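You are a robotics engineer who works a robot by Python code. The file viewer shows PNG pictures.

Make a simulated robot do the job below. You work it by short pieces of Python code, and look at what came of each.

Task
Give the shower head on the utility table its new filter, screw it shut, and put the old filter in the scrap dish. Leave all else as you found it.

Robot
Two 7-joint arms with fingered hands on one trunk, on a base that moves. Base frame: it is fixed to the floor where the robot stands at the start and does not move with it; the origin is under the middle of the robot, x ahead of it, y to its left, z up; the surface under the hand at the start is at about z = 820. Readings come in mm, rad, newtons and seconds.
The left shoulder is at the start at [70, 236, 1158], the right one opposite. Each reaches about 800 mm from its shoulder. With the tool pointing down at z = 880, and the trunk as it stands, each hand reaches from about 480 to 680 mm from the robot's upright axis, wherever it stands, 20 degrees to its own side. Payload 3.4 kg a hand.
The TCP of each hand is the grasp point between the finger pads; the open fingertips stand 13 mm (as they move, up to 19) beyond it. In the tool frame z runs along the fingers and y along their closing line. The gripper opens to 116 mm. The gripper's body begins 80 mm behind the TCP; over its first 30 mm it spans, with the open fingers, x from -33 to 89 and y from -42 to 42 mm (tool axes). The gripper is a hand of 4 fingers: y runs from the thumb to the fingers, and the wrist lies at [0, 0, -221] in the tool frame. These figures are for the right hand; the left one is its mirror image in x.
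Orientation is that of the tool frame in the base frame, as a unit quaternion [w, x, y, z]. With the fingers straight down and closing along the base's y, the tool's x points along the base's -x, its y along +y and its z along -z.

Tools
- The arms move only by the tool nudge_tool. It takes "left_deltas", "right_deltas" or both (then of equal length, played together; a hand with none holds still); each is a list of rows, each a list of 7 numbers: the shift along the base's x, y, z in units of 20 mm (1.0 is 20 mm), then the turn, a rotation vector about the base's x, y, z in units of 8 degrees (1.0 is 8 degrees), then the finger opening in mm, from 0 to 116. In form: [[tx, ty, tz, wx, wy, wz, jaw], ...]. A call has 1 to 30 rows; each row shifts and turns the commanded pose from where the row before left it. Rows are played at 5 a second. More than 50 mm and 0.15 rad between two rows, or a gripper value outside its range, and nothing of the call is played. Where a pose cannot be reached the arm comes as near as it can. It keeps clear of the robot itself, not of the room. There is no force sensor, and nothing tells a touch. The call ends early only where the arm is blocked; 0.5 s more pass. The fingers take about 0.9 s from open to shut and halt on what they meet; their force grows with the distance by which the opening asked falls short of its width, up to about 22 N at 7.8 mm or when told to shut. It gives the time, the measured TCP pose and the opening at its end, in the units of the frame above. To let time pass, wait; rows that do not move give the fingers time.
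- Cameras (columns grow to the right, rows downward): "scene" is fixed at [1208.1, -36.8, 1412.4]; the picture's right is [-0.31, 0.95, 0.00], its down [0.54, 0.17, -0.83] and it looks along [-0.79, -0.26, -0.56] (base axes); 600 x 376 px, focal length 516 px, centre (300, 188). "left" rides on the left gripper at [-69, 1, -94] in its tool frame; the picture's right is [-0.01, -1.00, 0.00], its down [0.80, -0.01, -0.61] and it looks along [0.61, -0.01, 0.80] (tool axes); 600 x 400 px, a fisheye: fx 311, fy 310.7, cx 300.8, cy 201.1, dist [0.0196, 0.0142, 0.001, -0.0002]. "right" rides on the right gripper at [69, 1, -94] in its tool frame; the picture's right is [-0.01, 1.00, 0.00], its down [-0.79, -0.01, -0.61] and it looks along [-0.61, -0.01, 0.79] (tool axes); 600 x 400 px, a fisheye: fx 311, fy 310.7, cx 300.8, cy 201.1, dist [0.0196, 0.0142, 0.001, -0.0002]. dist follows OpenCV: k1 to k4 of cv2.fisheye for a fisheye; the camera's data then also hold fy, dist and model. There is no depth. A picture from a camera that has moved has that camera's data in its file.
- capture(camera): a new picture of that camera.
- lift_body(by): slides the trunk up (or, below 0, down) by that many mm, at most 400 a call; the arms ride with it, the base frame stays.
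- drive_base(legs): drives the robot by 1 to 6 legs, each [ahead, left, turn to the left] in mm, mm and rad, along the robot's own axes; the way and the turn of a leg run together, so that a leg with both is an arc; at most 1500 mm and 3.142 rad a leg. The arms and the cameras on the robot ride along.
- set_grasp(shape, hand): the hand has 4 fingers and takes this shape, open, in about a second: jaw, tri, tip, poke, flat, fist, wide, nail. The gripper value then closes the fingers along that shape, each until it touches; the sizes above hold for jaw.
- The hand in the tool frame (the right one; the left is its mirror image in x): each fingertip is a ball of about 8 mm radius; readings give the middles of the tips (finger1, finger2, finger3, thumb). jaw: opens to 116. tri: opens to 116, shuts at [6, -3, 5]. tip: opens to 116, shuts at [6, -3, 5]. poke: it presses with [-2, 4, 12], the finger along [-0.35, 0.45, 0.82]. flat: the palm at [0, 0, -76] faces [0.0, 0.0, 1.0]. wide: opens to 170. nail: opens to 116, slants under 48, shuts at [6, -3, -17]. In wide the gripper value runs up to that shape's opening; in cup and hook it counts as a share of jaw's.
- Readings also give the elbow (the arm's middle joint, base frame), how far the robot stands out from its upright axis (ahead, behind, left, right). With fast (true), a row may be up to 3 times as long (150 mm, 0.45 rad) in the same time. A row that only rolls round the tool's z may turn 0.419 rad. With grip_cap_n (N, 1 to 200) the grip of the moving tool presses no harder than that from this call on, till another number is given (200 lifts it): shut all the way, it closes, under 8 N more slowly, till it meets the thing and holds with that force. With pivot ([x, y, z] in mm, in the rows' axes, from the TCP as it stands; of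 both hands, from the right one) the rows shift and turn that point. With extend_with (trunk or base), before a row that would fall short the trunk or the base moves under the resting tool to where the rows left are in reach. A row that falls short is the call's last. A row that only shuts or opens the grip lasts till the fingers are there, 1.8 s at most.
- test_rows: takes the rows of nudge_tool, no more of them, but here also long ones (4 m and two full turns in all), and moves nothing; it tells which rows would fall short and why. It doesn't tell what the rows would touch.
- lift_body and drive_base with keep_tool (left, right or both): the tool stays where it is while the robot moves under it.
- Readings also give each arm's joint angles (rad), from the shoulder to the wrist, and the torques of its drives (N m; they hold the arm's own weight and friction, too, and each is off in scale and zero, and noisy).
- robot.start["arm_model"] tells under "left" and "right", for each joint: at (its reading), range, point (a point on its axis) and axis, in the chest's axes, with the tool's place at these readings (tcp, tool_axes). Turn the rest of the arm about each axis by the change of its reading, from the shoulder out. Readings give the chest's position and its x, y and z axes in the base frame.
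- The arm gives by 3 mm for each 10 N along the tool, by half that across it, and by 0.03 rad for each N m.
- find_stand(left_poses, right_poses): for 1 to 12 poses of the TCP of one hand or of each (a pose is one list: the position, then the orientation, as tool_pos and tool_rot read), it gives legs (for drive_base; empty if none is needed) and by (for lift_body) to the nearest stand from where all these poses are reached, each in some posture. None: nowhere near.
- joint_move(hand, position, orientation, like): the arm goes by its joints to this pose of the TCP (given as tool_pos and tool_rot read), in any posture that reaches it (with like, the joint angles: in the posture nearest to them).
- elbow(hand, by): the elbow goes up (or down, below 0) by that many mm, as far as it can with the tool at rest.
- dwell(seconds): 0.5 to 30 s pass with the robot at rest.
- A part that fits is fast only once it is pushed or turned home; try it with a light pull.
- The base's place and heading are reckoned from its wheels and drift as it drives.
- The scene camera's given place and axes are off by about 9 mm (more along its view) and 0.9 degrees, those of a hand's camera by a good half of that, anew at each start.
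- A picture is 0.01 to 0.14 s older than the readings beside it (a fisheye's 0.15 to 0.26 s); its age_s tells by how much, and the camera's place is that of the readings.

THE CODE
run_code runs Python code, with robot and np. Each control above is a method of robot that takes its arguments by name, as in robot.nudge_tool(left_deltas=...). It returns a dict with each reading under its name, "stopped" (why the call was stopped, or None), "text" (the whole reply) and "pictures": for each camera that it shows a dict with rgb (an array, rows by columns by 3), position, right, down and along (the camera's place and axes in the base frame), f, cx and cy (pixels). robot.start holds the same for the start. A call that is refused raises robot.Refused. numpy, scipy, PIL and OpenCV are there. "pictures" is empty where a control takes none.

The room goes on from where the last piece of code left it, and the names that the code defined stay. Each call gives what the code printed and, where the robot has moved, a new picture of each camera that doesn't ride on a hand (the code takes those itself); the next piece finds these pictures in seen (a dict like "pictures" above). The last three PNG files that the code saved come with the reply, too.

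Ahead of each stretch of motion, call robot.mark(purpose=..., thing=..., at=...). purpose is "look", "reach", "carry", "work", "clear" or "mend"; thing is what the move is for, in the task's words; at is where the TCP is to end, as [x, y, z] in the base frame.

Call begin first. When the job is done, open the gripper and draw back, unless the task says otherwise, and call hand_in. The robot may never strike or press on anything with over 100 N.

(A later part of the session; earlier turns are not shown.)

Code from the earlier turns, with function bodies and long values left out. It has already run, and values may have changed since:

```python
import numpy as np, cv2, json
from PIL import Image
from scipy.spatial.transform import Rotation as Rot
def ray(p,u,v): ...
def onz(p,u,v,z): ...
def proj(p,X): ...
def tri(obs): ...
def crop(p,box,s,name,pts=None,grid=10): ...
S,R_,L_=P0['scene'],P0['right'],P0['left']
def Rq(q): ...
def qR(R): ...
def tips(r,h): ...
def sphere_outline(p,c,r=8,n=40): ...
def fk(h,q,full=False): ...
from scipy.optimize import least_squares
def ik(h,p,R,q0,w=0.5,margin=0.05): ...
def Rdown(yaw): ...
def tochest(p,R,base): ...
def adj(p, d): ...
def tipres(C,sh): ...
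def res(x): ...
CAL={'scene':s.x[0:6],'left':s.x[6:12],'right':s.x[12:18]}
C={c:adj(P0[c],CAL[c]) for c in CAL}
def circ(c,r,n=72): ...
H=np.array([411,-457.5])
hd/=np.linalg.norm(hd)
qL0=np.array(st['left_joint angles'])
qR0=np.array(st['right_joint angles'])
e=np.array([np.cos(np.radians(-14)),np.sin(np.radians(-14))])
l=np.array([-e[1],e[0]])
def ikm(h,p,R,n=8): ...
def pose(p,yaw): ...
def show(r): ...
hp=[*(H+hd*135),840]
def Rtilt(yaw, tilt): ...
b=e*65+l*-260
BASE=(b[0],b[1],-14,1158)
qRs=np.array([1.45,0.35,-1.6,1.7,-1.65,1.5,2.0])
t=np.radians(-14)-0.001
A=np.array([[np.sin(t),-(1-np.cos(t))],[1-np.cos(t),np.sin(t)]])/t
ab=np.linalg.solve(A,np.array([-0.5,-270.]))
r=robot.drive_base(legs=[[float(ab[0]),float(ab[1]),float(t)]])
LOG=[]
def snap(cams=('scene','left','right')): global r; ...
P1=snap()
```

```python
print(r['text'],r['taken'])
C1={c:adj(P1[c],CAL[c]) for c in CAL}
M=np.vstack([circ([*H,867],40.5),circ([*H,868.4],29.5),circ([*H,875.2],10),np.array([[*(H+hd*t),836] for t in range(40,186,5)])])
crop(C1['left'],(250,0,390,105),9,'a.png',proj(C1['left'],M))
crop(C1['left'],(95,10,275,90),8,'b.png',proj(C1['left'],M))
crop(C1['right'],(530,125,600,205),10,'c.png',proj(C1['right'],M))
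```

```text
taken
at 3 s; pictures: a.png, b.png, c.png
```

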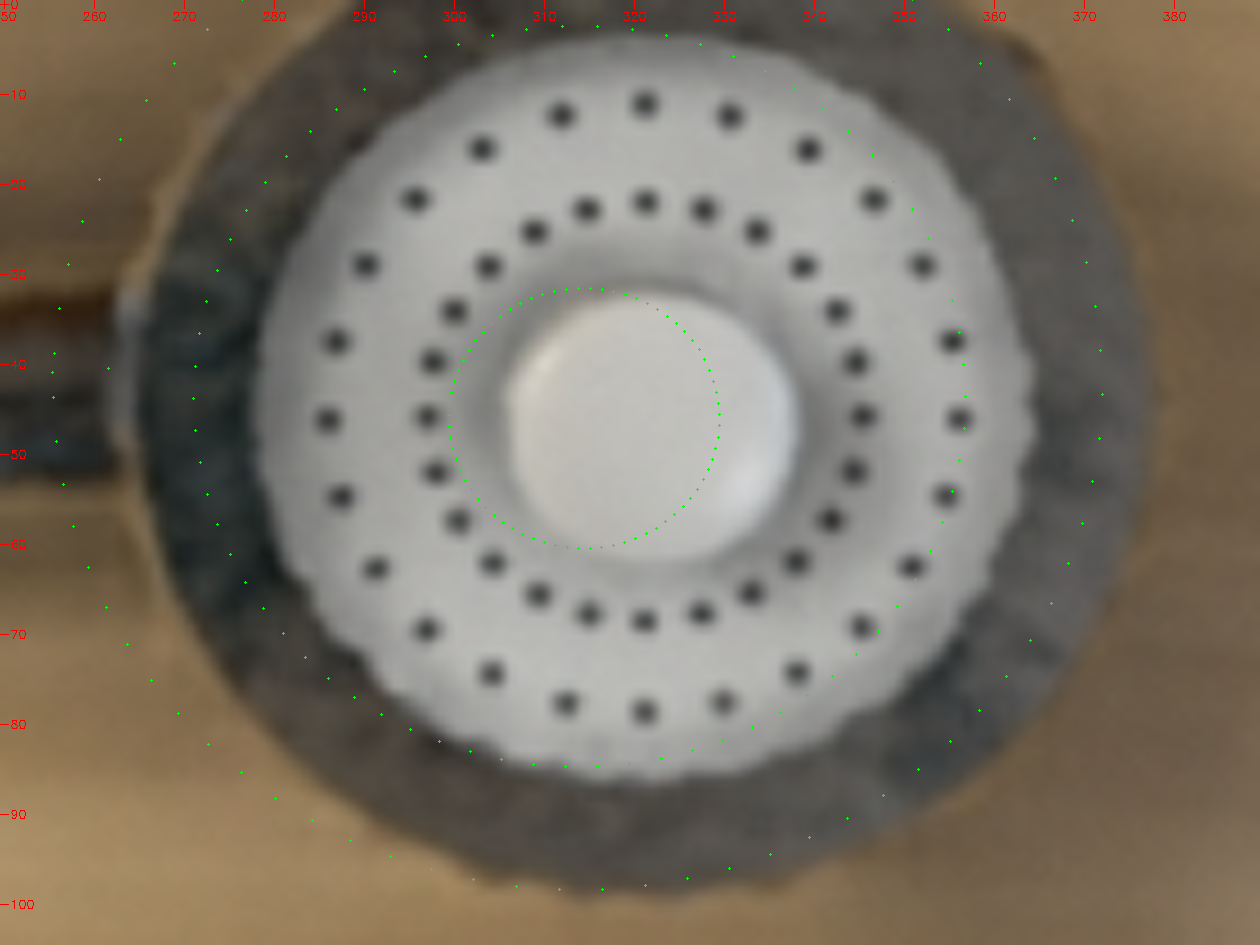

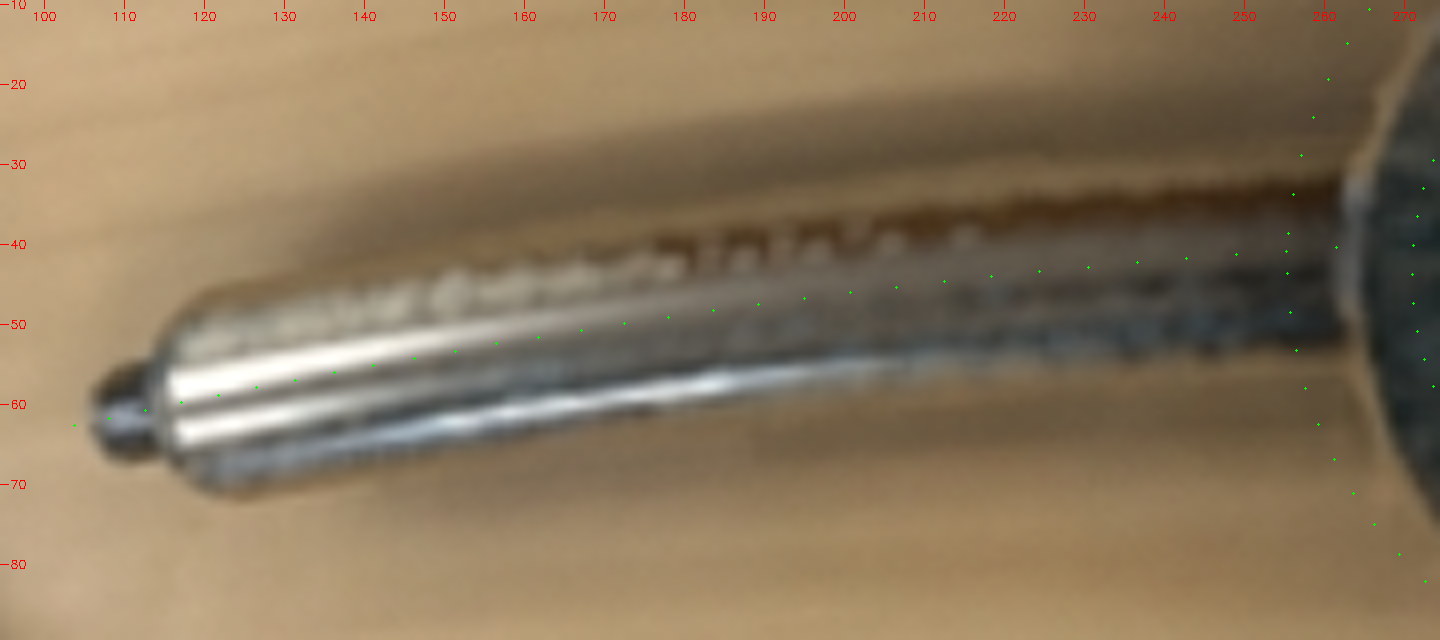

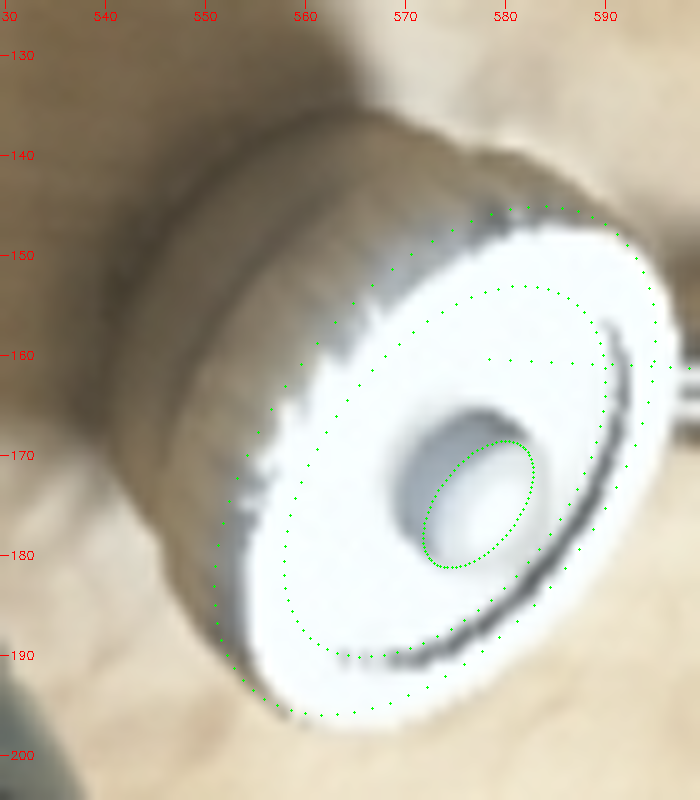

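```python
from scipy import ndimage as ndi
def dots(p,c0,rmin,rmax,z,thr=6,sg=1.0):
    g=cv2.cvtColor(p['rgb'],cv2.COLOR_RGB2GRAY).astype(float)
    d=ndi.gaussian_filter(g,sg*3)-ndi.gaussian_filter(g,sg)
    mx=(d==ndi.maximum_filter(d,3))&(d>thr);out=[]
    for v,u in zip(*np.nonzero(mx)):
        if not(1<u<598 and 1<v<g.shape[0]-2): continue
        dd=ray(p,u,v)
        if dd[2]>-0.1: continue
        X=onz(p,u,v,z);rr=np.linalg.norm(X[:2]-c0)
        if rmin<rr<rmax:
            du=0.5*(d[v,u-1]-d[v,u+1])/(d[v,u-1]-2*d[v,u]+d[v,u+1]);dv=0.5*(d[v-1,u]-d[v+1,u])/(d[v-1,u]-2*d[v,u]+d[v+1,u])
            out.append((u+du,v+dv))
    return np.array(out)
def fitcirc(p,uv,z):
    X=np.array([onz(p,u,v,z)[:2] for u,v in uv])
    s=least_squares(lambda x:np.linalg.norm(X-x[:2],axis=1)-x[2],[*X.mean(0),20],loss='soft_l1',f_scale=0.3)
    return s.x,np.abs(s.fun).max(),X
H1=onz(C1['left'],321.3,45.3,869)[:2];print(H1)
dL=dots(C1['left'],H1,21,27,869);dR=dots(C['right'],H,21,26.5,868.4,4)
print(len(dL),len(dR))
for z in (860,865,869,873,878): print(z,fitcirc(C1['left'],dL,z)[:2],fitcirc(C['right'],dR,z)[:2])
print(tri([(C1['left'],322,46.5),(C1['right'],578.5,175.7)]))
x,_,X=fitcirc(C1['left'],dL,869);print(np.sort(np.degrees(np.arctan2(*(X-x[:2]).T[::-1]))%15).round(1))
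for z in (833,837):
  print([onz(C1['left'],u,v,z).round(1) for u,v in [(125,44.5),(125,72),(250,27.5),(250,56.5),(106,61),(114,60)]])
```

```text
[ 409.5548054  -462.21829528]
24 24
860 (array([ 407.83544151, -462.33874635,   25.07030533]), np.float64(0.09659611078355823)) (array([ 415.44477083, -457.8023072 ,   24.95305418]), np.float64(0.28021062100267713))
865 (array([ 408.66101954, -462.22928823,   24.52326815]), np.float64(0.0944676603393404)) (array([ 413.13460897, -457.55435204,   24.51084605]), np.float64(0.275009995785382))
869 (array([ 409.32148153, -462.14172243,   24.08563863]), np.float64(0.09276586358258854)) (array([ 411.28647741, -457.35599176,   24.15707759]), np.float64(0.2708557127445843))
873 (array([ 409.98194314, -462.05415724,   23.64800931]), np.float64(0.09106491029105968)) (array([ 409.43834398, -457.15763497,   23.80330736]), np.float64(0.2667070160117504))
878 (array([ 410.80751962, -461.94470158,   23.10097291]), np.float64(0.08893988340087589)) (array([ 407.12817459, -456.90969388,   23.36109209]), np.float64(0.2615290245118125))
(array([ 409.34576493, -461.30920082,  879.76068579]), [array([-1.1,  1.9]), array([-0.8,  0.7])])
[2.5 2.6 2.7 2.7 2.7 2.7 2.7 2.7 2.8 2.8 2.8 2.8 2.8 2.8 2.8 2.8 2.8 2.9
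 2.9 2.9 3.  3.  3.  3. ]
[array([ 455.8, -302.8,  833. ]), array([ 432.9, -291.7,  833. ]), array([ 431.8, -411.9,  833. ]), array([ 408.6, -405.1,  833. ]), array([ 449.8, -277.4,  833. ]), array([ 447.3, -285.9,  833. ])]
[array([ 455.6, -305.3,  837. ]), array([ 433.1, -294.3,  837. ]), array([ 432. , -412.7,  837. ]), array([ 409.2, -405.9,  837. ]), array([ 449.7, -280.2,  837. ]), array([ 447.3, -288.6,  837. ])]
at 3 s; pictures: none, as the robot has not moved
```

```python
from scipy.spatial.transform import Slerp
from scipy.interpolate import PchipInterpolator
ST=dict(robot.start)
# state from the last move
ST.update({'left_tool_pos':[376.2,-437.8,991.8],'left_tool_rot':[-0.001,0.123,0.992,0.001],'right_tool_pos':[228.1,-793.5,1058.2],'right_tool_rot':[0.0,0.121,0.993,0.001]})
CMD={h:[np.array(ST[h+'_tool_pos'],float),Rq(ST[h+'_tool_rot']),116.] for h in ('left','right')}
def sync(h): CMD[h][0]=np.array(ST[h+'_tool_pos'],float);CMD[h][1]=Rq(ST[h+'_tool_rot'])
def path(h,wps,n=None,vmax=42,wmax=0.14,ease=True):
    # wps: list of (pos,Rot,jaw); smooth path from the commanded pose
    K=[tuple(CMD[h])]+[(np.array(p,float),R,j) for p,R,j in wps]
    seg=[max(np.linalg.norm(b[0]-a[0])/vmax,(b[1]*a[1].inv()).magnitude()/wmax,1e-3) for a,b in zip(K,K[1:])]
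    s=np.r_[0,np.cumsum(seg)]
    fp=PchipInterpolator(s,np.array([k[0] for k in K])) if len(K)>2 else (lambda t:np.array([K[0][0]+(K[1][0]-K[0][0])*x/s[-1] for x in t]))
    sl=Slerp(s,Rot.concatenate([k[1] for k in K]))
    N=n or max(2,int(np.ceil(s[-1]+(2 if ease else 0))))
    while True:
        w=np.ones(N)
        if ease and N>=4: w[0]=w[-1]=0.35;w[1]=w[-2]=0.8
        t=np.clip(np.cumsum(w)/w.sum()*s[-1],0,s[-1]);t[-1]=s[-1]
        ps=fp(t);Rs=sl(t);js=np.interp(t,s,[k[2] for k in K])
        out=[(ps[i],Rs[i],js[i]) for i in range(N)]
        rows=torows(h,out)
        if np.linalg.norm(rows[:,:3],axis=1).max()*20<48 and np.radians(np.linalg.norm(rows[:,3:6],axis=1).max()*8)<0.147: return out
        N+=1
def torows(h,poses):
    p,R,_=CMD[h];rows=[]
    for p2,R2,j in poses:
        rows.append([*((p2-p)/20),*(np.degrees((R2*R.inv()).as_rotvec())/8),float(np.clip(j,0,170))]);p,R=p2,R2
    return np.array(rows)
def yawof(R): x=R.apply([0,1,0]);return np.degrees(np.arctan2(-x[0],x[1]))
def rep(hs=('left','right')):
    for h in hs:
        R=Rq(ST[h+'_tool_rot'])
        print(h,'pos',ST[h+'_tool_pos'],'err',(np.array(ST[h+'_tool_pos'])-CMD[h][0]).round(1),'yaw %.1f'%yawof(R),'rerr',np.degrees((R*CMD[h][1].inv()).as_rotvec()).round(2),'grip',ST[h+'_grip_width'],'\n   q',ST[h+'_joint angles'],'tq',ST[h+'_joint torques'])
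def play(left=None,right=None,test=False,quiet=False,**kw):
    a={};n=max(len(left or []),len(right or []))
    for h,ps in (('left',left),('right',right)):
        if ps:
            ps=list(ps)+[ps[-1]]*(n-len(ps));a[h+'_deltas']=torows(h,ps).tolist()
    if test: r=robot.test_rows(**a);print(n,r['text']);return r
    r=robot.nudge_tool(**a,**kw);ST.update({k:v for k,v in r.items() if k!='pictures'})
    for h,ps in (('left',left),('right',right)):
        if ps: CMD[h]=[np.array(ps[-1][0],float),ps[-1][1],ps[-1][2]]
    if r['stopped']: print('STOPPED',r['stopped']);print(r['text'][:600])
    if not quiet: print('t',r['time'],'rows',n);rep([h for h in('left','right') if h+'_deltas' in a])
    return r
def snap(cams=('scene','left','right')):
    out={}
    for c in cams:
        p=robot.capture(camera=c)['pictures'][c];LOG.append((c,p,dict(ST)));out[c]=adj(p,CAL[c])
    return out
def big(p,name,pts=None,s=2): return crop(p,(0,0,p['rgb'].shape[1],p['rgb'].shape[0]),s,name,pts,grid=50)
H=np.array([409.3,-462.1]);hd=np.array([np.cos(np.radians(77.5)),np.sin(np.radians(77.5))])
RH=Rtilt(77.5,8);PH=np.array([*(H+hd*143),840.])
pl=path('left',[(PH+[0,0,110],Rtilt(45,5),90),(PH+[0,0,45],RH,60)])
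pr=path('right',[([360,-580,1010],Rdown(-5),112),([*H,930],Rdown(0),106)],n=len(pl))
play(pl,pr,test=True)
```

```text
14 right hand would fall short: row 13, 14 (row 13: joint 1, 2 at its end (1 is at the shoulder); short by 16.0 mm and 0.0 rad; the last pose is in reach with the trunk moved by 250.0 mm; with extend_with the robot looks for a place from which the rows are in reach)
left fingertips at the last pose, as now bent (base frame): [[380.0, -290.0, 878.0], [371.0, -327.0, 884.0], [500.0, -355.0, 884.0], [508.0, -318.0, 878.0]]
right fingertips at the last pose, as now bent (base frame): [[390.0, -396.0, 926.0], [428.0, -396.0, 926.0], [428.0, -528.0, 926.0], [390.0, -528.0, 926.0]]
at 3 s; pictures: scene
```

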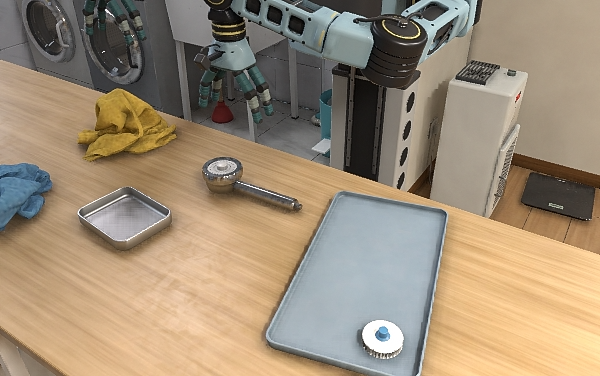

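```python
CH=np.array([3.2,-274.6,1157.7]);CA=np.array([[0.9698,-0.244,-0.0022],[0.244,0.9698,0.0014],[0.0018,-0.0019,1.0]])
BASE=(3.2,-274.6,-14.12,1157.7)
def w_fk(h,q):
    p,R,pts=fk(h,q,True);return CH+CA.T@p,CA.T@R,[CH+CA.T@x for x in pts]
pp,RR=tochest([*H,950],Rdown(0),BASE)
qT,err=ik('right',pp,RR,np.array([1.45,0.55,-1.55,1.75,-1.6,1.6,2.5]),w=0.05);print(qT.round(2),err)
for t in np.linspace(0,1,9):
    p,R,pts=w_fk('right',qR0+(qT-qR0)*t);print(p.round(),R[:,2].round(2),pts[3].round())
print(tri([(S,119,90),(C1['right'],355,75)]))
```

```text
[ 1.53  0.58 -1.49  1.81 -1.59  1.64  2.56] 1.8752560808369333e-06
[ 228. -791. 1060.] [-0. -0. -1.] [ -47. -787. 1148.]
[ 234. -784. 1021.] [ 0.03  0.12 -0.99] [ -50. -783. 1115.]
[ 258. -756.  985.] [ 0.06  0.25 -0.97] [ -35. -778. 1080.]
[ 295. -709.  960.] [ 0.07  0.36 -0.93] [  -3. -771. 1052.]
[ 336. -648.  950.] [ 0.05  0.43 -0.9 ] [  41. -763. 1037.]
[ 369. -579.  951.] [ 0.01  0.44 -0.9 ] [  93. -752. 1040.]
[ 390. -517.  955.] [-0.03  0.37 -0.93] [ 144. -738. 1061.]
[ 400. -474.  954.] [-0.04  0.22 -0.97] [ 188. -720. 1099.]
[ 409. -462.  949.] [-0.  0. -1.] [ 218. -699. 1151.]
(array([ 247.74198629, -769.75417497,  917.43204438]), [array([12.5, -0.6]), array([-24.6,  27.7])])
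at 3 s; pictures: none, as the robot has not moved
```

```python
robot.mark(purpose='reach',thing='shower head handle',at=PH.tolist())
play(left=pl)
print(ST['left_fingertips'])
V=snap(('left','scene'))
M=np.vstack([circ([*H,868],40.5),np.array([[*(H+hd*t+np.array([-hd[1],hd[0]])*s_),835] for t in range(40,186,5) for s_ in(-12,0,12)])])
big(V['left'],'a.png',proj(V['left'],M))
crop(V['scene'],(190,110,350,225),8,'b.png',proj(V['scene'],tips(ST,'left')))
```

```text
t 7.0 rows 14
left pos [438.5, -320.8, 885.4] err [-1.8  1.7  0.4] yaw 77.5 rerr [0.11 0.18 0.04] grip 59.2 
   q [1.309, 0.6, -1.435, 1.84, -1.737, 1.48, 1.246] tq [12.25, -1.88, 7.03, 2.03, 0.28, -0.24, -0.03]
[[-19.0, 38.2, 5.1], [19.0, 37.9, 5.0], [19.1, -38.6, 5.6], [-19.3, -38.2, 4.0]]
at 7 s; pictures: scene, a.png, b.png
```

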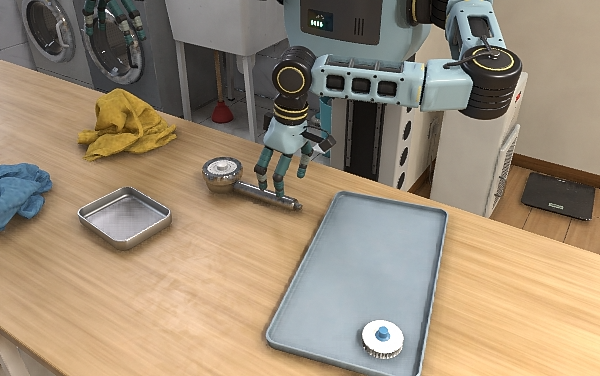

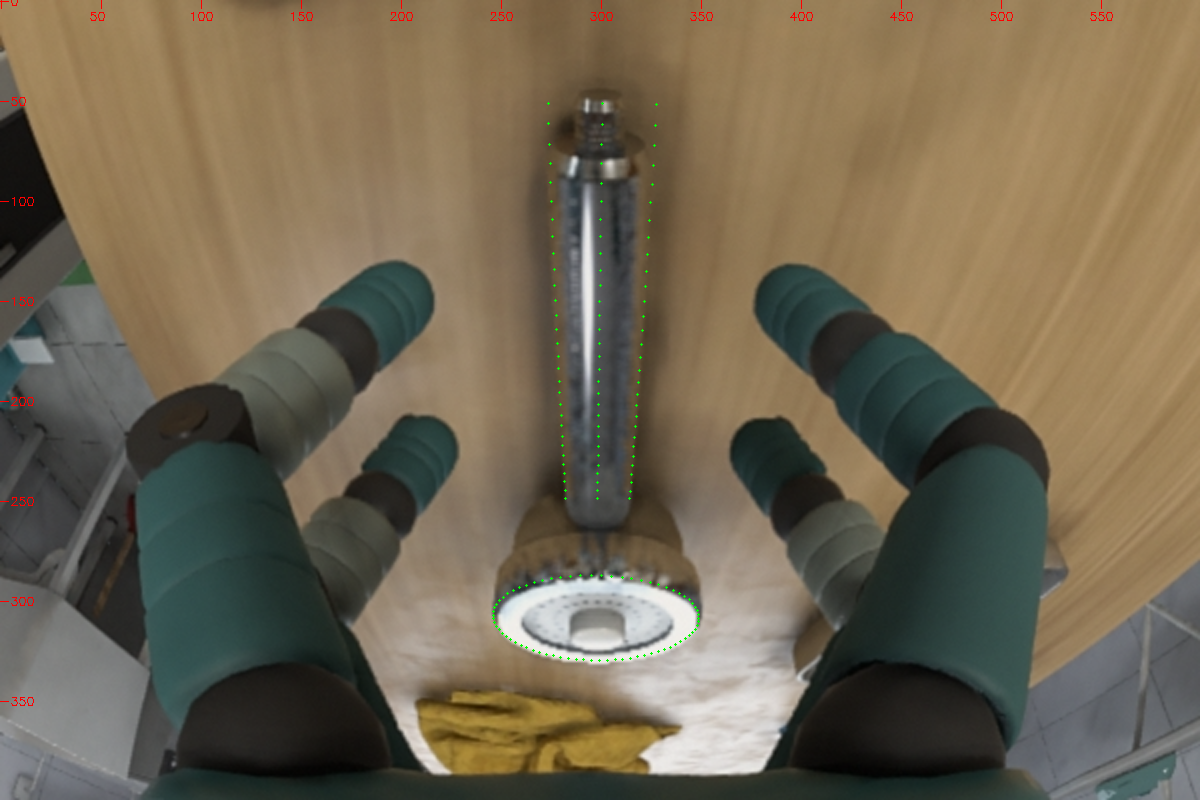

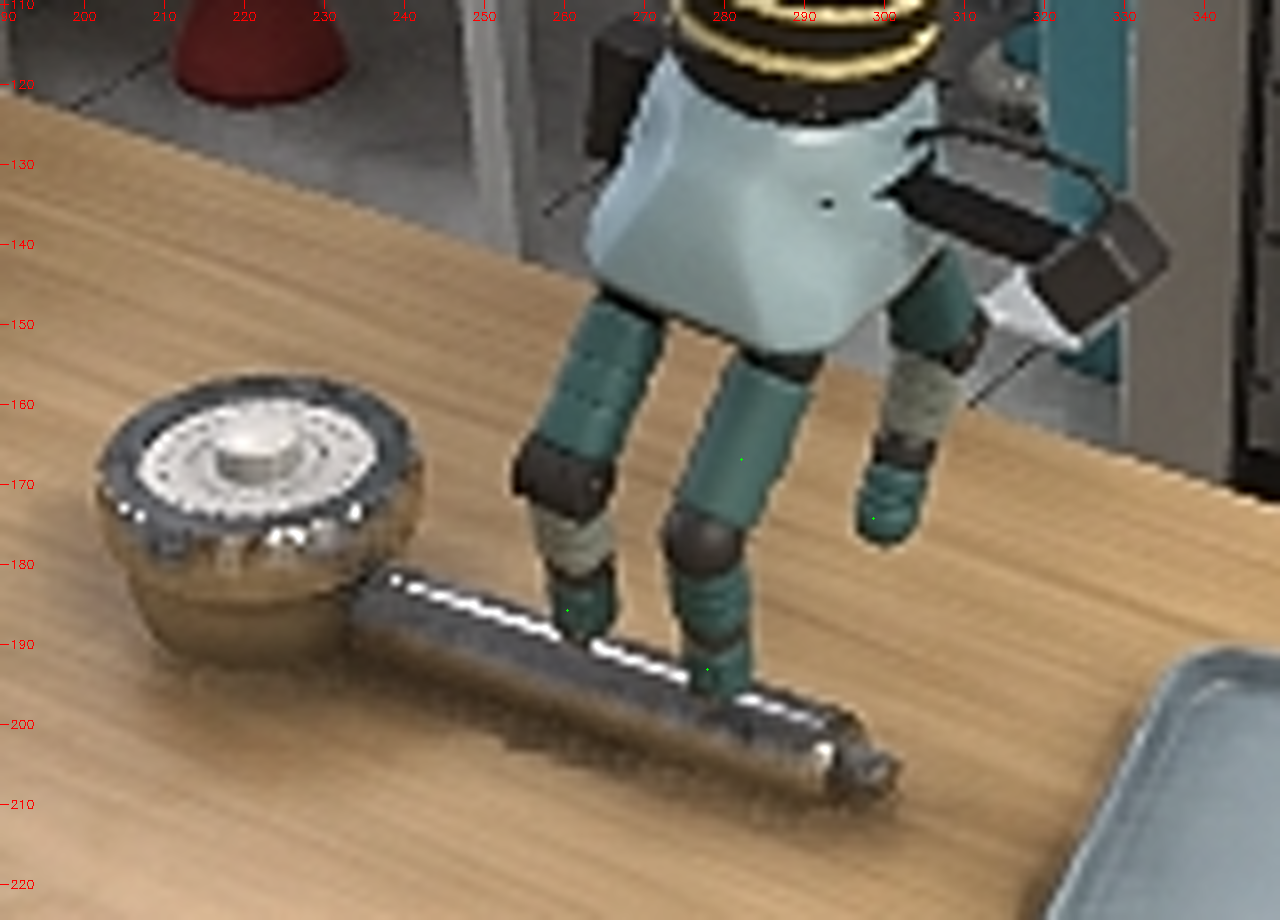

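```python
sync('left')
PH=np.array([*(H+hd*138+np.array([0.976,-0.217])*-0.3),839.])
play(left=path('left',[(PH,RH,44)],n=5))
print(ST['left_fingertips'])
play(left=[(PH,RH,0)],grip_cap_n=200)
print(ST['left_fingertips'])
V=snap(('left','scene'))
big(V['left'],'a.png',proj(V['left'],M))
crop(V['scene'],(190,110,350,225),8,'b.png',proj(V['scene'],tips(ST,'left')))
```

```text
t 8.5 rows 5
left pos [441.5, -328.1, 840.0] err [ 2.6 -0.8  1. ] yaw 77.3 rerr [-0.18 -0.22 -0.18] grip 43.7 
   q [1.237, 0.567, -1.489, 1.78, -1.822, 1.396, 1.229] tq [12.35, -1.56, 6.84, 2.68, 0.06, -0.33, 0.06]
[[-19.1, 28.8, 3.7], [18.9, 29.2, 3.6], [19.1, -29.1, 4.1], [-18.5, -30.2, 5.8]]
t 10.2 rows 1
left pos [441.1, -328.0, 839.8] err [ 2.2 -0.7  0.8] yaw 77.3 rerr [-0.34 -0.2  -0.18] grip 19.3 
   q [1.237, 0.571, -1.489, 1.782, -1.822, 1.395, 1.227] tq [12.33, -1.78, 7.01, 2.73, 0.08, -0.31, 0.02]
[[-18.2, 19.3, 5.7], [19.5, 17.6, 4.2], [18.4, -15.0, 4.3], [-18.9, -14.9, 3.6]]
at 10 s; pictures: scene, a.png, b.png
```

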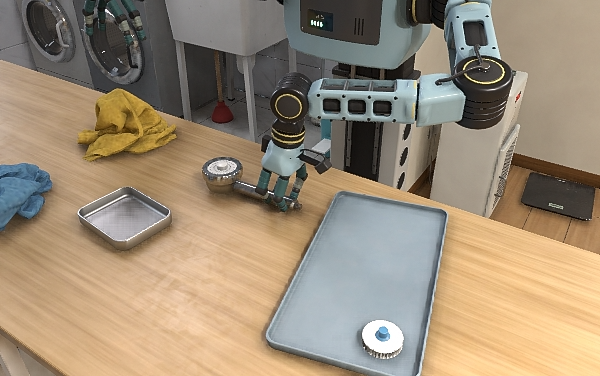

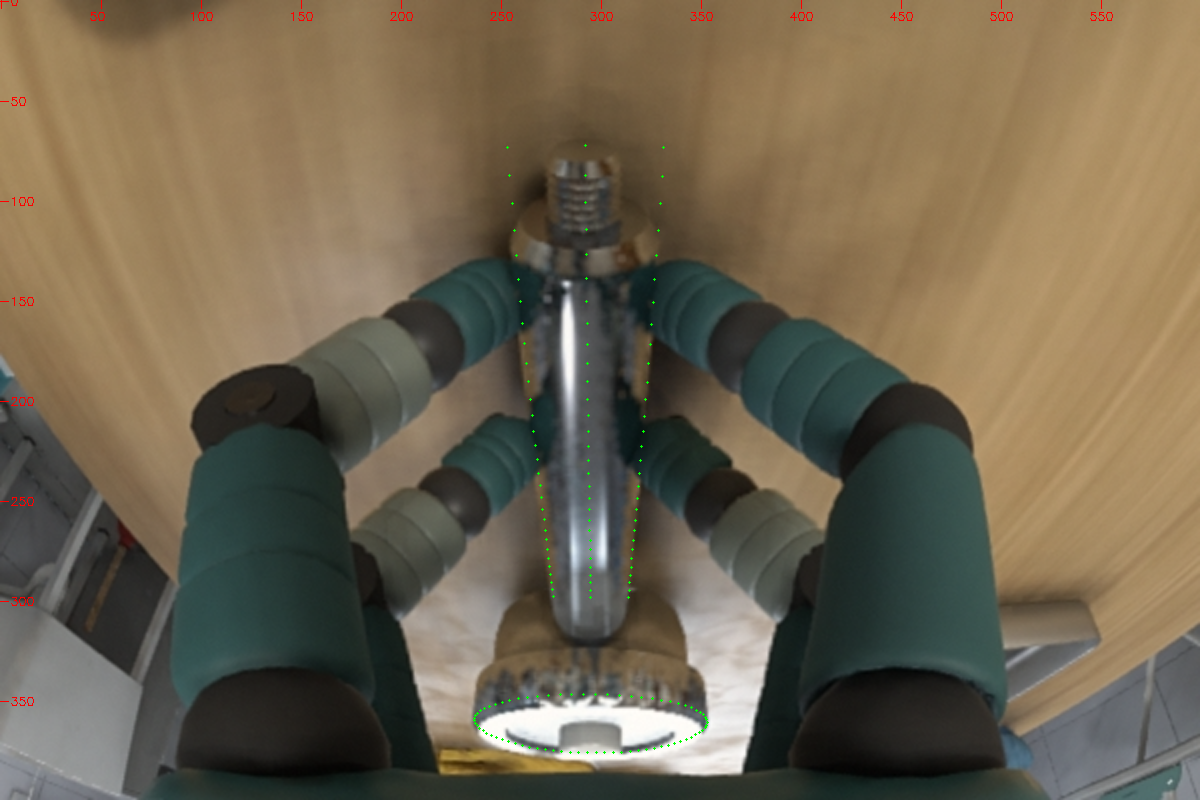

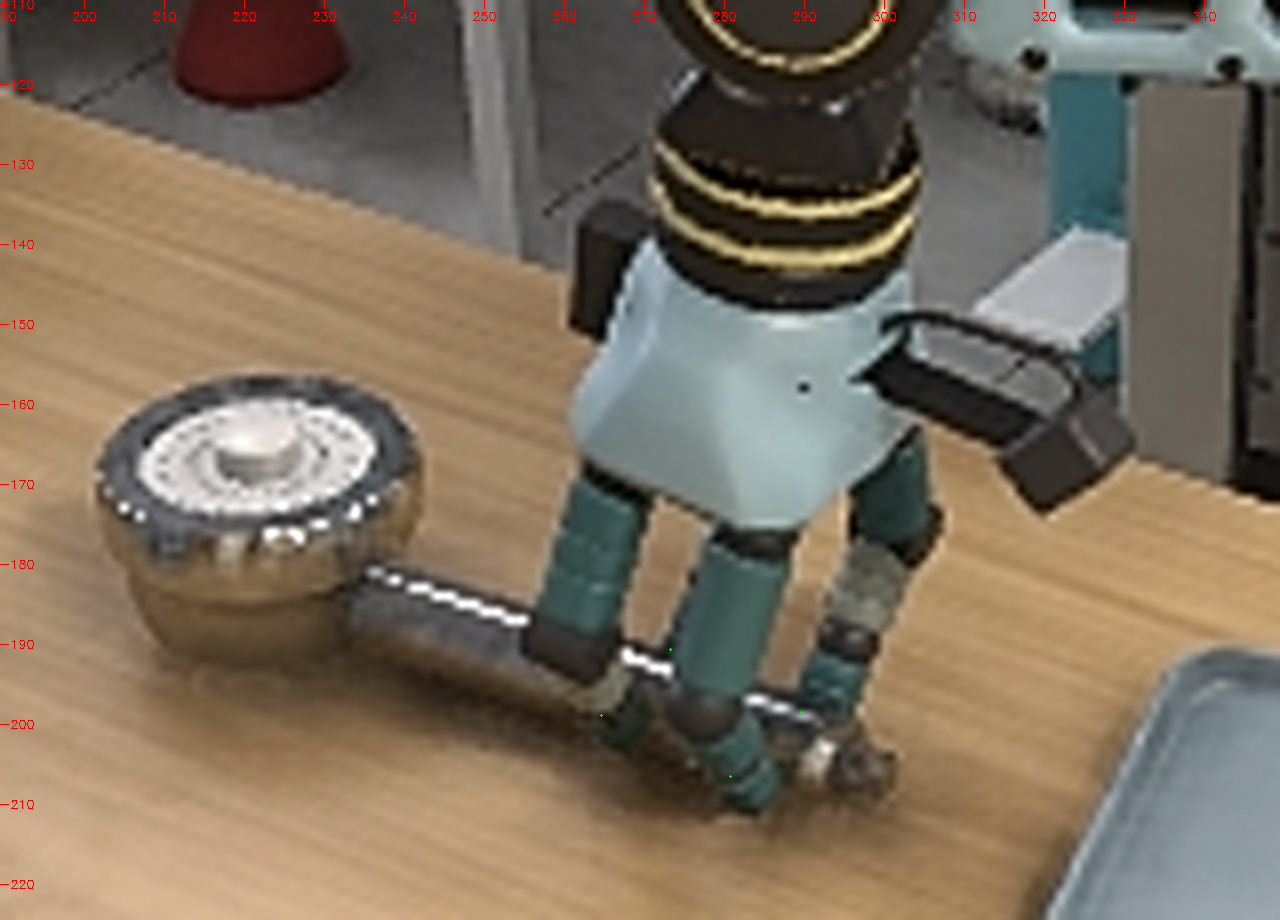

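```python
VL0=V['left'];VS0=V['scene']
robot.mark(purpose='reach',thing='shower head cap',at=[*H.tolist(),862])
r=robot.joint_move(hand='right',position=[*H.tolist(),940.],orientation=qR(Rdown(-8)),like=[1.5,0.58,-1.5,1.8,-1.6,1.62,2.7])
ST.update(r);CMD['right']=[np.array([*H,940.]),Rdown(-8),116.];print(r['stopped'],r['time']);rep();print(ST['chest position'])
V=snap()
Mc=np.vstack([circ([*H,868],40.5),circ([*H,869],24.1,24)])
big(V['right'],'a.png',proj(V['right'],Mc))
d=dots(V['right'],H,20.5,28,869);print(len(d))
for z in (865,869,873): print(z,fitcirc(V['right'],d,z)[:2])
```

```text
None 14.3
left pos [440.6, -328.1, 838.6] err [ 1.7 -0.8 -0.4] yaw 77.5 rerr [-0.41 -0.1  -0.02] grip 19.4 
   q [1.23, 0.571, -1.492, 1.784, -1.829, 1.386, 1.229] tq [12.41, -2.29, 6.98, 2.71, 0.08, -0.17, 0.02]
right pos [408.8, -461.4, 937.9] err [-0.5  0.7 -2.1] yaw -7.8 rerr [0.24 0.1  0.2 ] grip 116.0 
   q [1.485, 0.578, -1.471, 1.824, -1.628, 1.637, 2.7] tq [10.65, 0.58, 6.41, 0.69, 0.1, 0.0, -0.03]
[4.0, -273.2, 1161.6]
26
865 (array([ 409.03214641, -462.10891664,   24.61647719]), np.float64(6.122141529760203))
869 (array([ 407.45208433, -461.74828055,   23.9939025 ]), np.float64(5.966163953225411))
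873 (array([ 405.87202366, -461.38764545,   23.37132915]), np.float64(5.810183444993022))
at 14 s; pictures: scene, a.png
```

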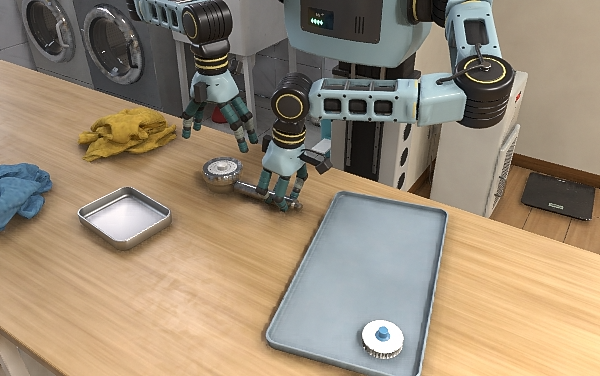

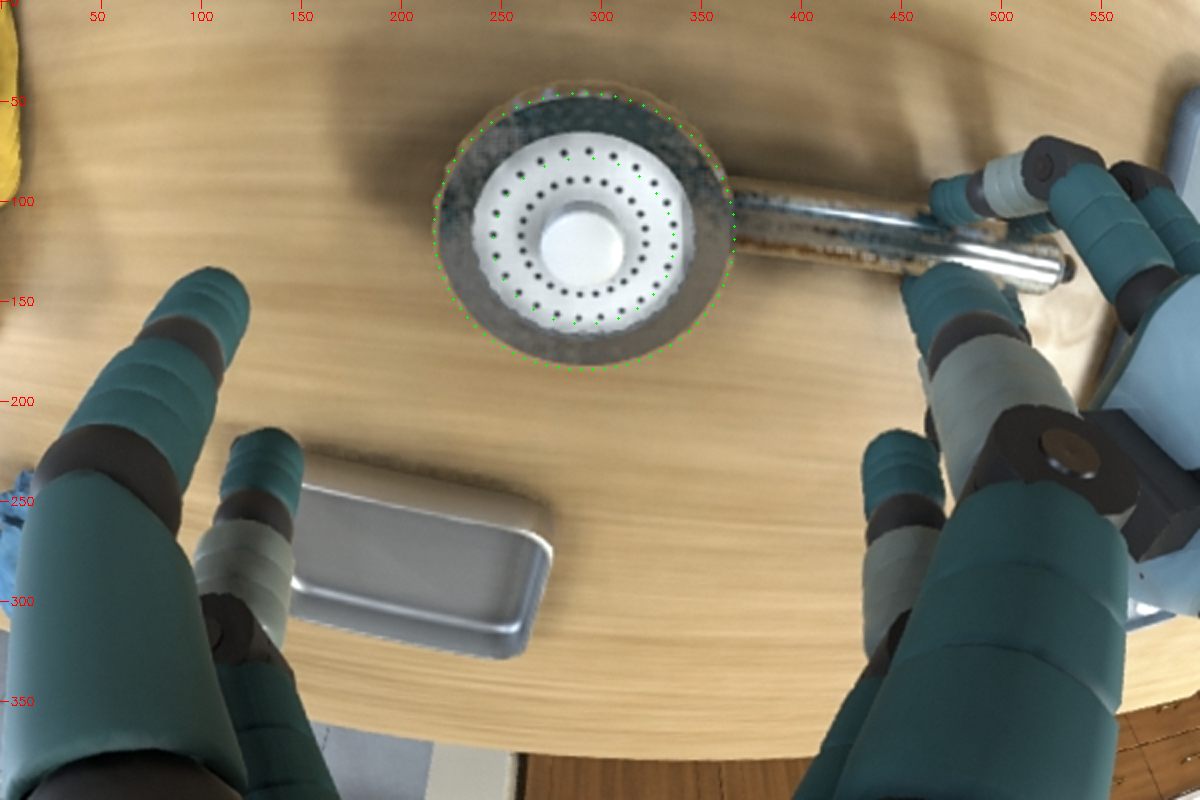

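```python
H=np.array([408.5,-462.0])
play(right=path('right',[([*H,864],Rdown(-8),96)],n=6))
print(ST['right_fingertips'])
play(right=[(np.array([*H,864.]),Rdown(-8),0)],grip_cap_n=200)
print(ST['right_fingertips']);print(tips(ST,'right').round(1))
V=snap()
big(V['right'],'a.png',proj(V['right'],Mc))
crop(V['left'],(210,280,380,400),7,'b.png')
crop(V['scene'],(170,110,330,225),8,'c.png')
```

```text
t 16.0 rows 6
right pos [407.3, -463.8, 863.7] err [-1.2 -1.8 -0.3] yaw -7.8 rerr [0.24 0.1  0.2 ] grip 92.0 
   q [1.361, 0.571, -1.56, 1.792, -1.766, 1.508, 2.688] tq [9.94, 0.04, 6.04, 0.58, -0.05, -0.1, -0.1]
[[18.8, 51.7, 6.3], [-19.4, 50.8, 5.7], [-19.2, -49.7, 6.3], [19.3, -51.3, 4.6]]
t 17.9 rows 1
right pos [407.5, -464.2, 863.3] err [-1.  -2.2 -0.7] yaw -7.7 rerr [0.24 0.1  0.32] grip 65.6 
   q [1.361, 0.572, -1.56, 1.792, -1.766, 1.506, 2.684] tq [10.29, 0.01, 6.88, 1.24, 0.06, -0.33, 0.0]
[[18.8, 40.4, 4.7], [-18.3, 41.2, 4.9], [-19.1, -41.8, 4.7], [19.6, -40.2, 4.2]]
[[ 394.3 -421.6  858.8]
 [ 431.1 -425.8  858.5]
 [ 420.8 -508.2  858.4]
 [ 382.7 -501.4  859. ]]
at 18 s; pictures: scene, a.png, b.png, c.png
```

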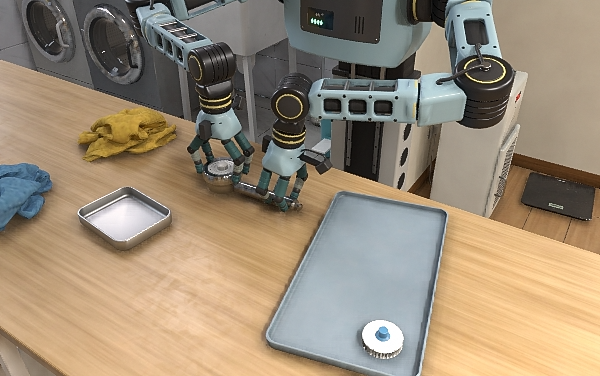

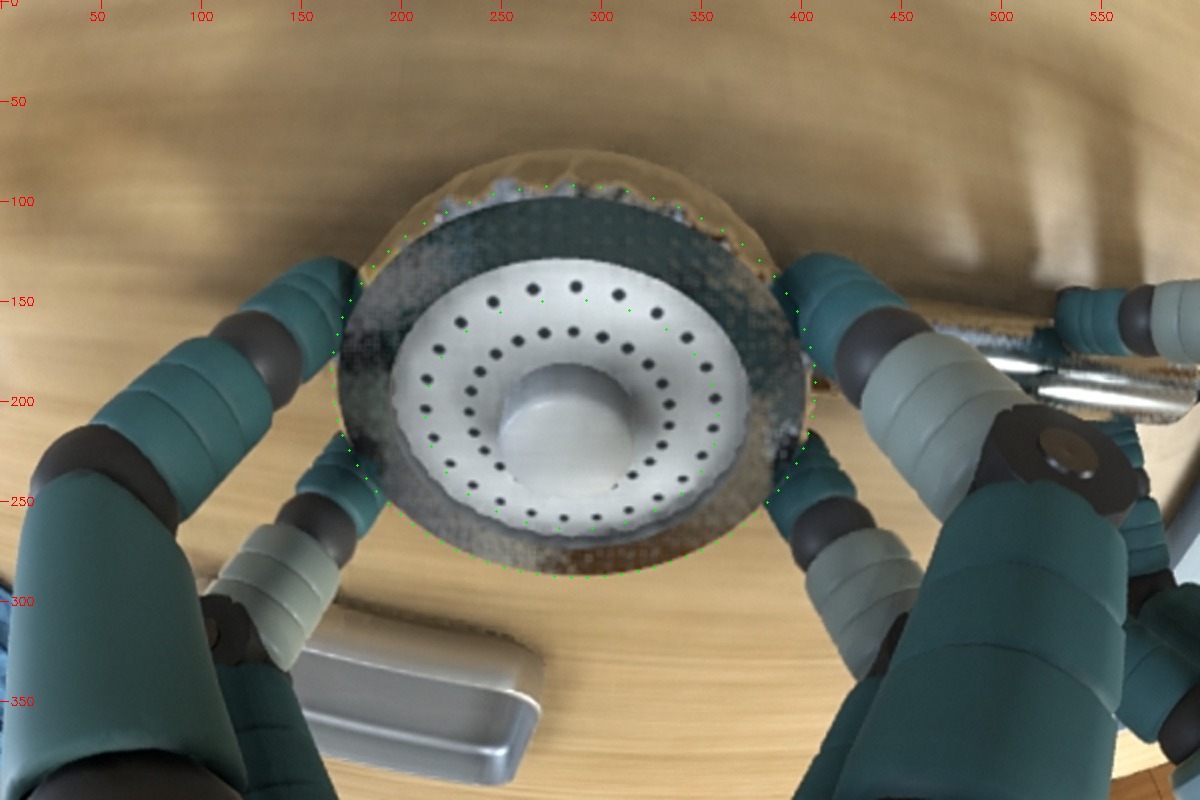

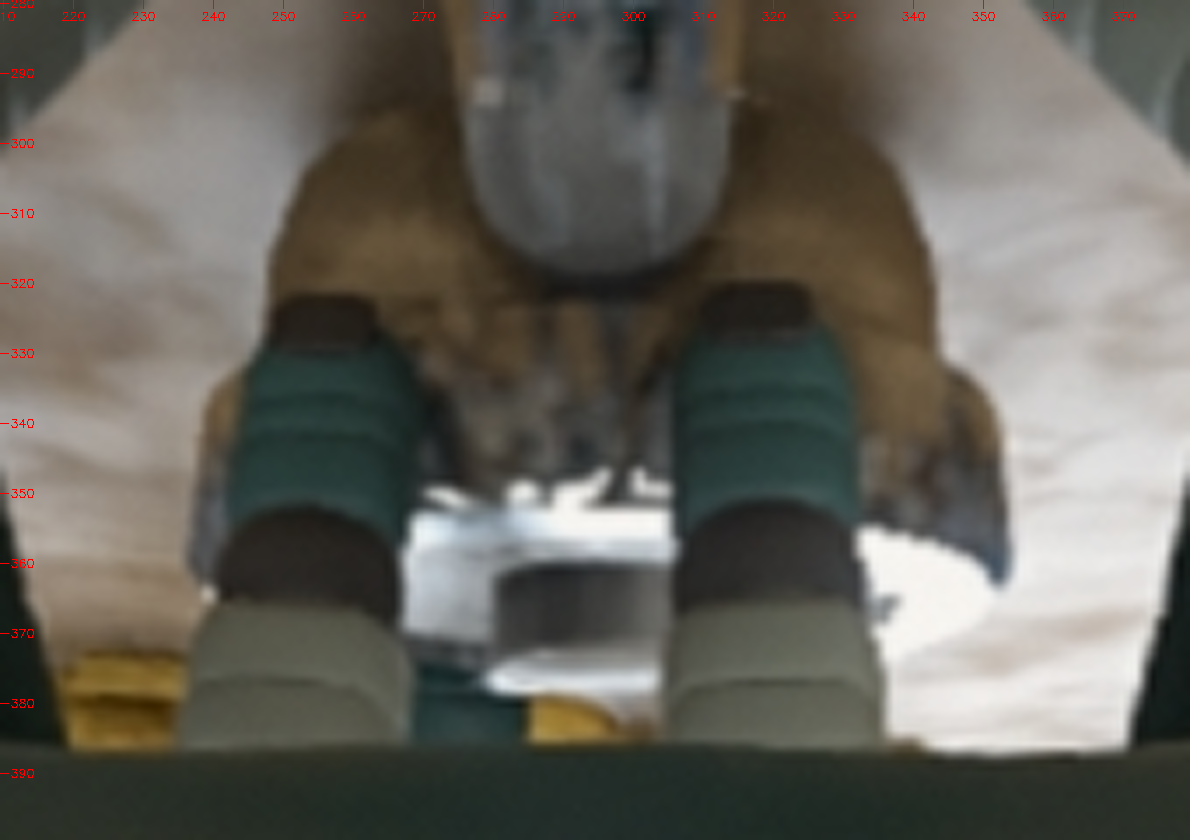

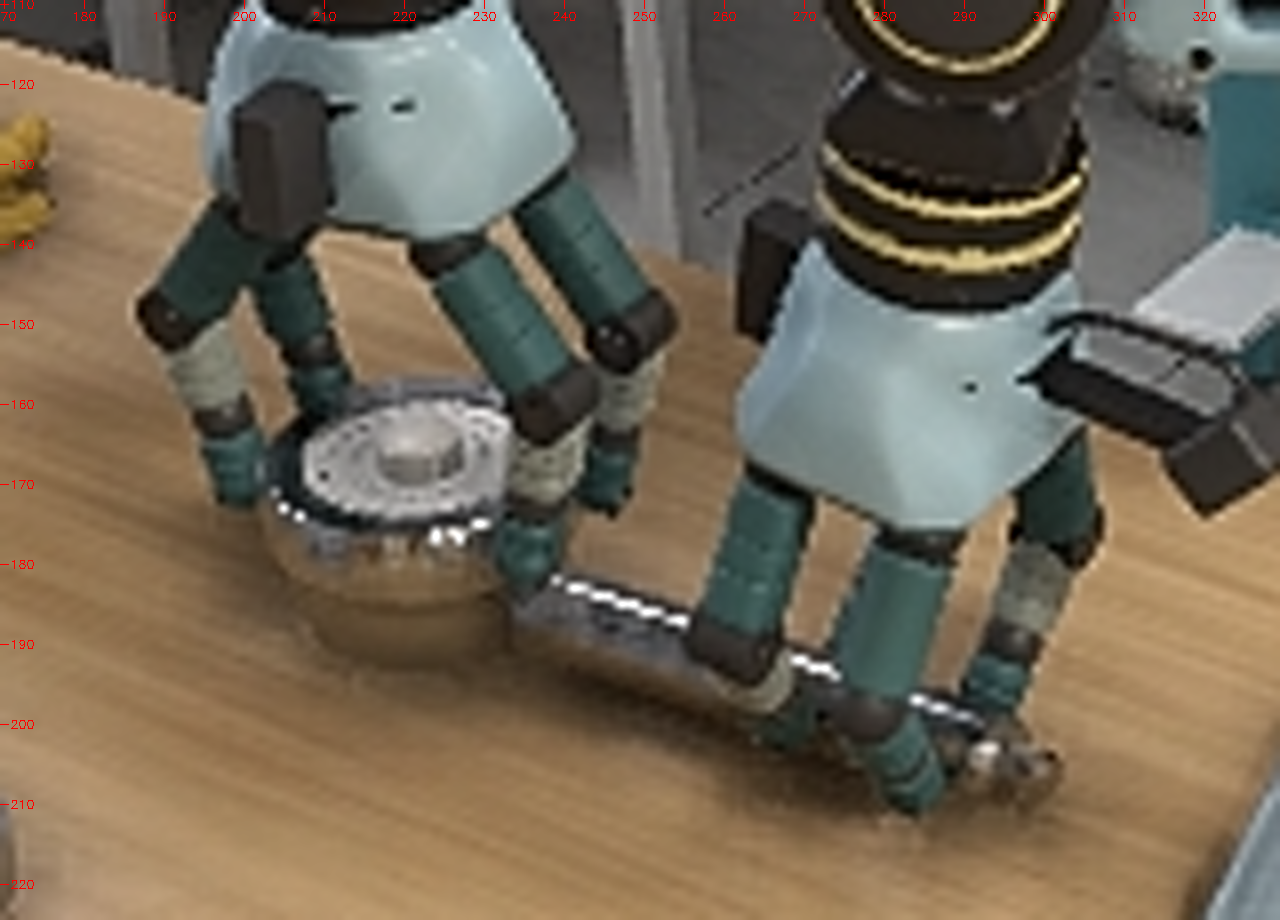

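```python
def nozzle(p,h='right',zc=None,c0=None):
    c0=np.array(ST[h+'_tool_pos'][:2]) if c0 is None else c0
    z=zc or ST[h+'_tool_pos'][2]+3
    d=dots(p,c0,20.5,28,z,thr=10,sg=1.6)
    def best(z):
        x,_,X=fitcirc(p,d,z);return x,X
    x,X=best(z);ok=np.abs(np.linalg.norm(X-x[:2],axis=1)-x[2])<0.8;d=d[ok]
    for _ in range(3):
        x,X=best(z);z=p['position'][2]-(p['position'][2]-z)*24.1/x[2]
    x,X=best(z);a=np.arctan2(*(X-x[:2]).T[::-1]);ph=np.degrees(np.angle(np.exp(24j*a).mean()))/24
    Rt=Rq(ST[h+'_tool_rot']);ct=Rt.inv().apply(np.array([*x[:2],z])-ST[h+'_tool_pos'])
    print('nozzles n',len(d),'centre',np.round([*x[:2],z],1),'in tool',ct.round(2),'phase %.2f, to tool %.2f'%(ph%15,(ph-yawof(Rt))%15))
    return np.array([*x[:2],z])
nozzle(V['right']);VG=V
YAW=-8.
def roll(total,step=20,dz=0,jaw=0,ease=True):
    global YAW
    n=int(np.ceil(abs(total)/step))+(1 if ease else 0);w=np.ones(n)
    if ease: w[0]=w[-1]=0.5
    t=np.cumsum(w)/w.sum();p0=CMD['right'][0].copy()
    ps=[(p0+[0,0,dz*x],Rdown(YAW+total*x),jaw) for x in t];YAW+=total;return ps
robot.mark(purpose='work',thing='shower head cap',at=[*H.tolist(),864.5])
play(right=roll(60,8,0.4));rep(['left'])
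V=snap();nozzle(V['right'])
big(V['right'],'a.png')
Image.fromarray(np.hstack([crop(VL0,(210,240,380,400),5,'b.png'),crop(V['left'],(210,240,380,400),5,'b.png')])).save('b.png')
crop(V['scene'],(170,110,330,225),8,'c.png')
```

```text
nozzles n 24 centre [ 408.4 -462.2  867. ] in tool [-0.57  2.09 -3.66] phase 2.43, to tool 10.11
t 20.3 rows 9
right pos [408.5, -462.3, 864.4] err [ 0.  -0.3  0. ] yaw 52.1 rerr [-0.1  -0.05  0.05] grip 65.1 
   q [1.395, 0.571, -1.597, 1.792, -1.747, 1.487, 1.648] tq [10.71, -1.07, 6.59, 1.33, 0.19, -0.25, -0.13]
left pos [440.6, -327.8, 838.4] err [ 1.7 -0.5 -0.6] yaw 77.5 rerr [-0.41 -0.1  -0.02] grip 19.3 
   q [1.23, 0.572, -1.492, 1.785, -1.831, 1.386, 1.229] tq [12.83, -2.26, 7.32, 3.12, 0.15, -0.6, 0.1]
nozzles n 19 centre [ 408.7 -462.5  867.8] in tool [ 0.03 -0.32 -3.44] phase 2.74, to tool 10.68
at 20 s; pictures: scene, a.png, b.png, c.png
```

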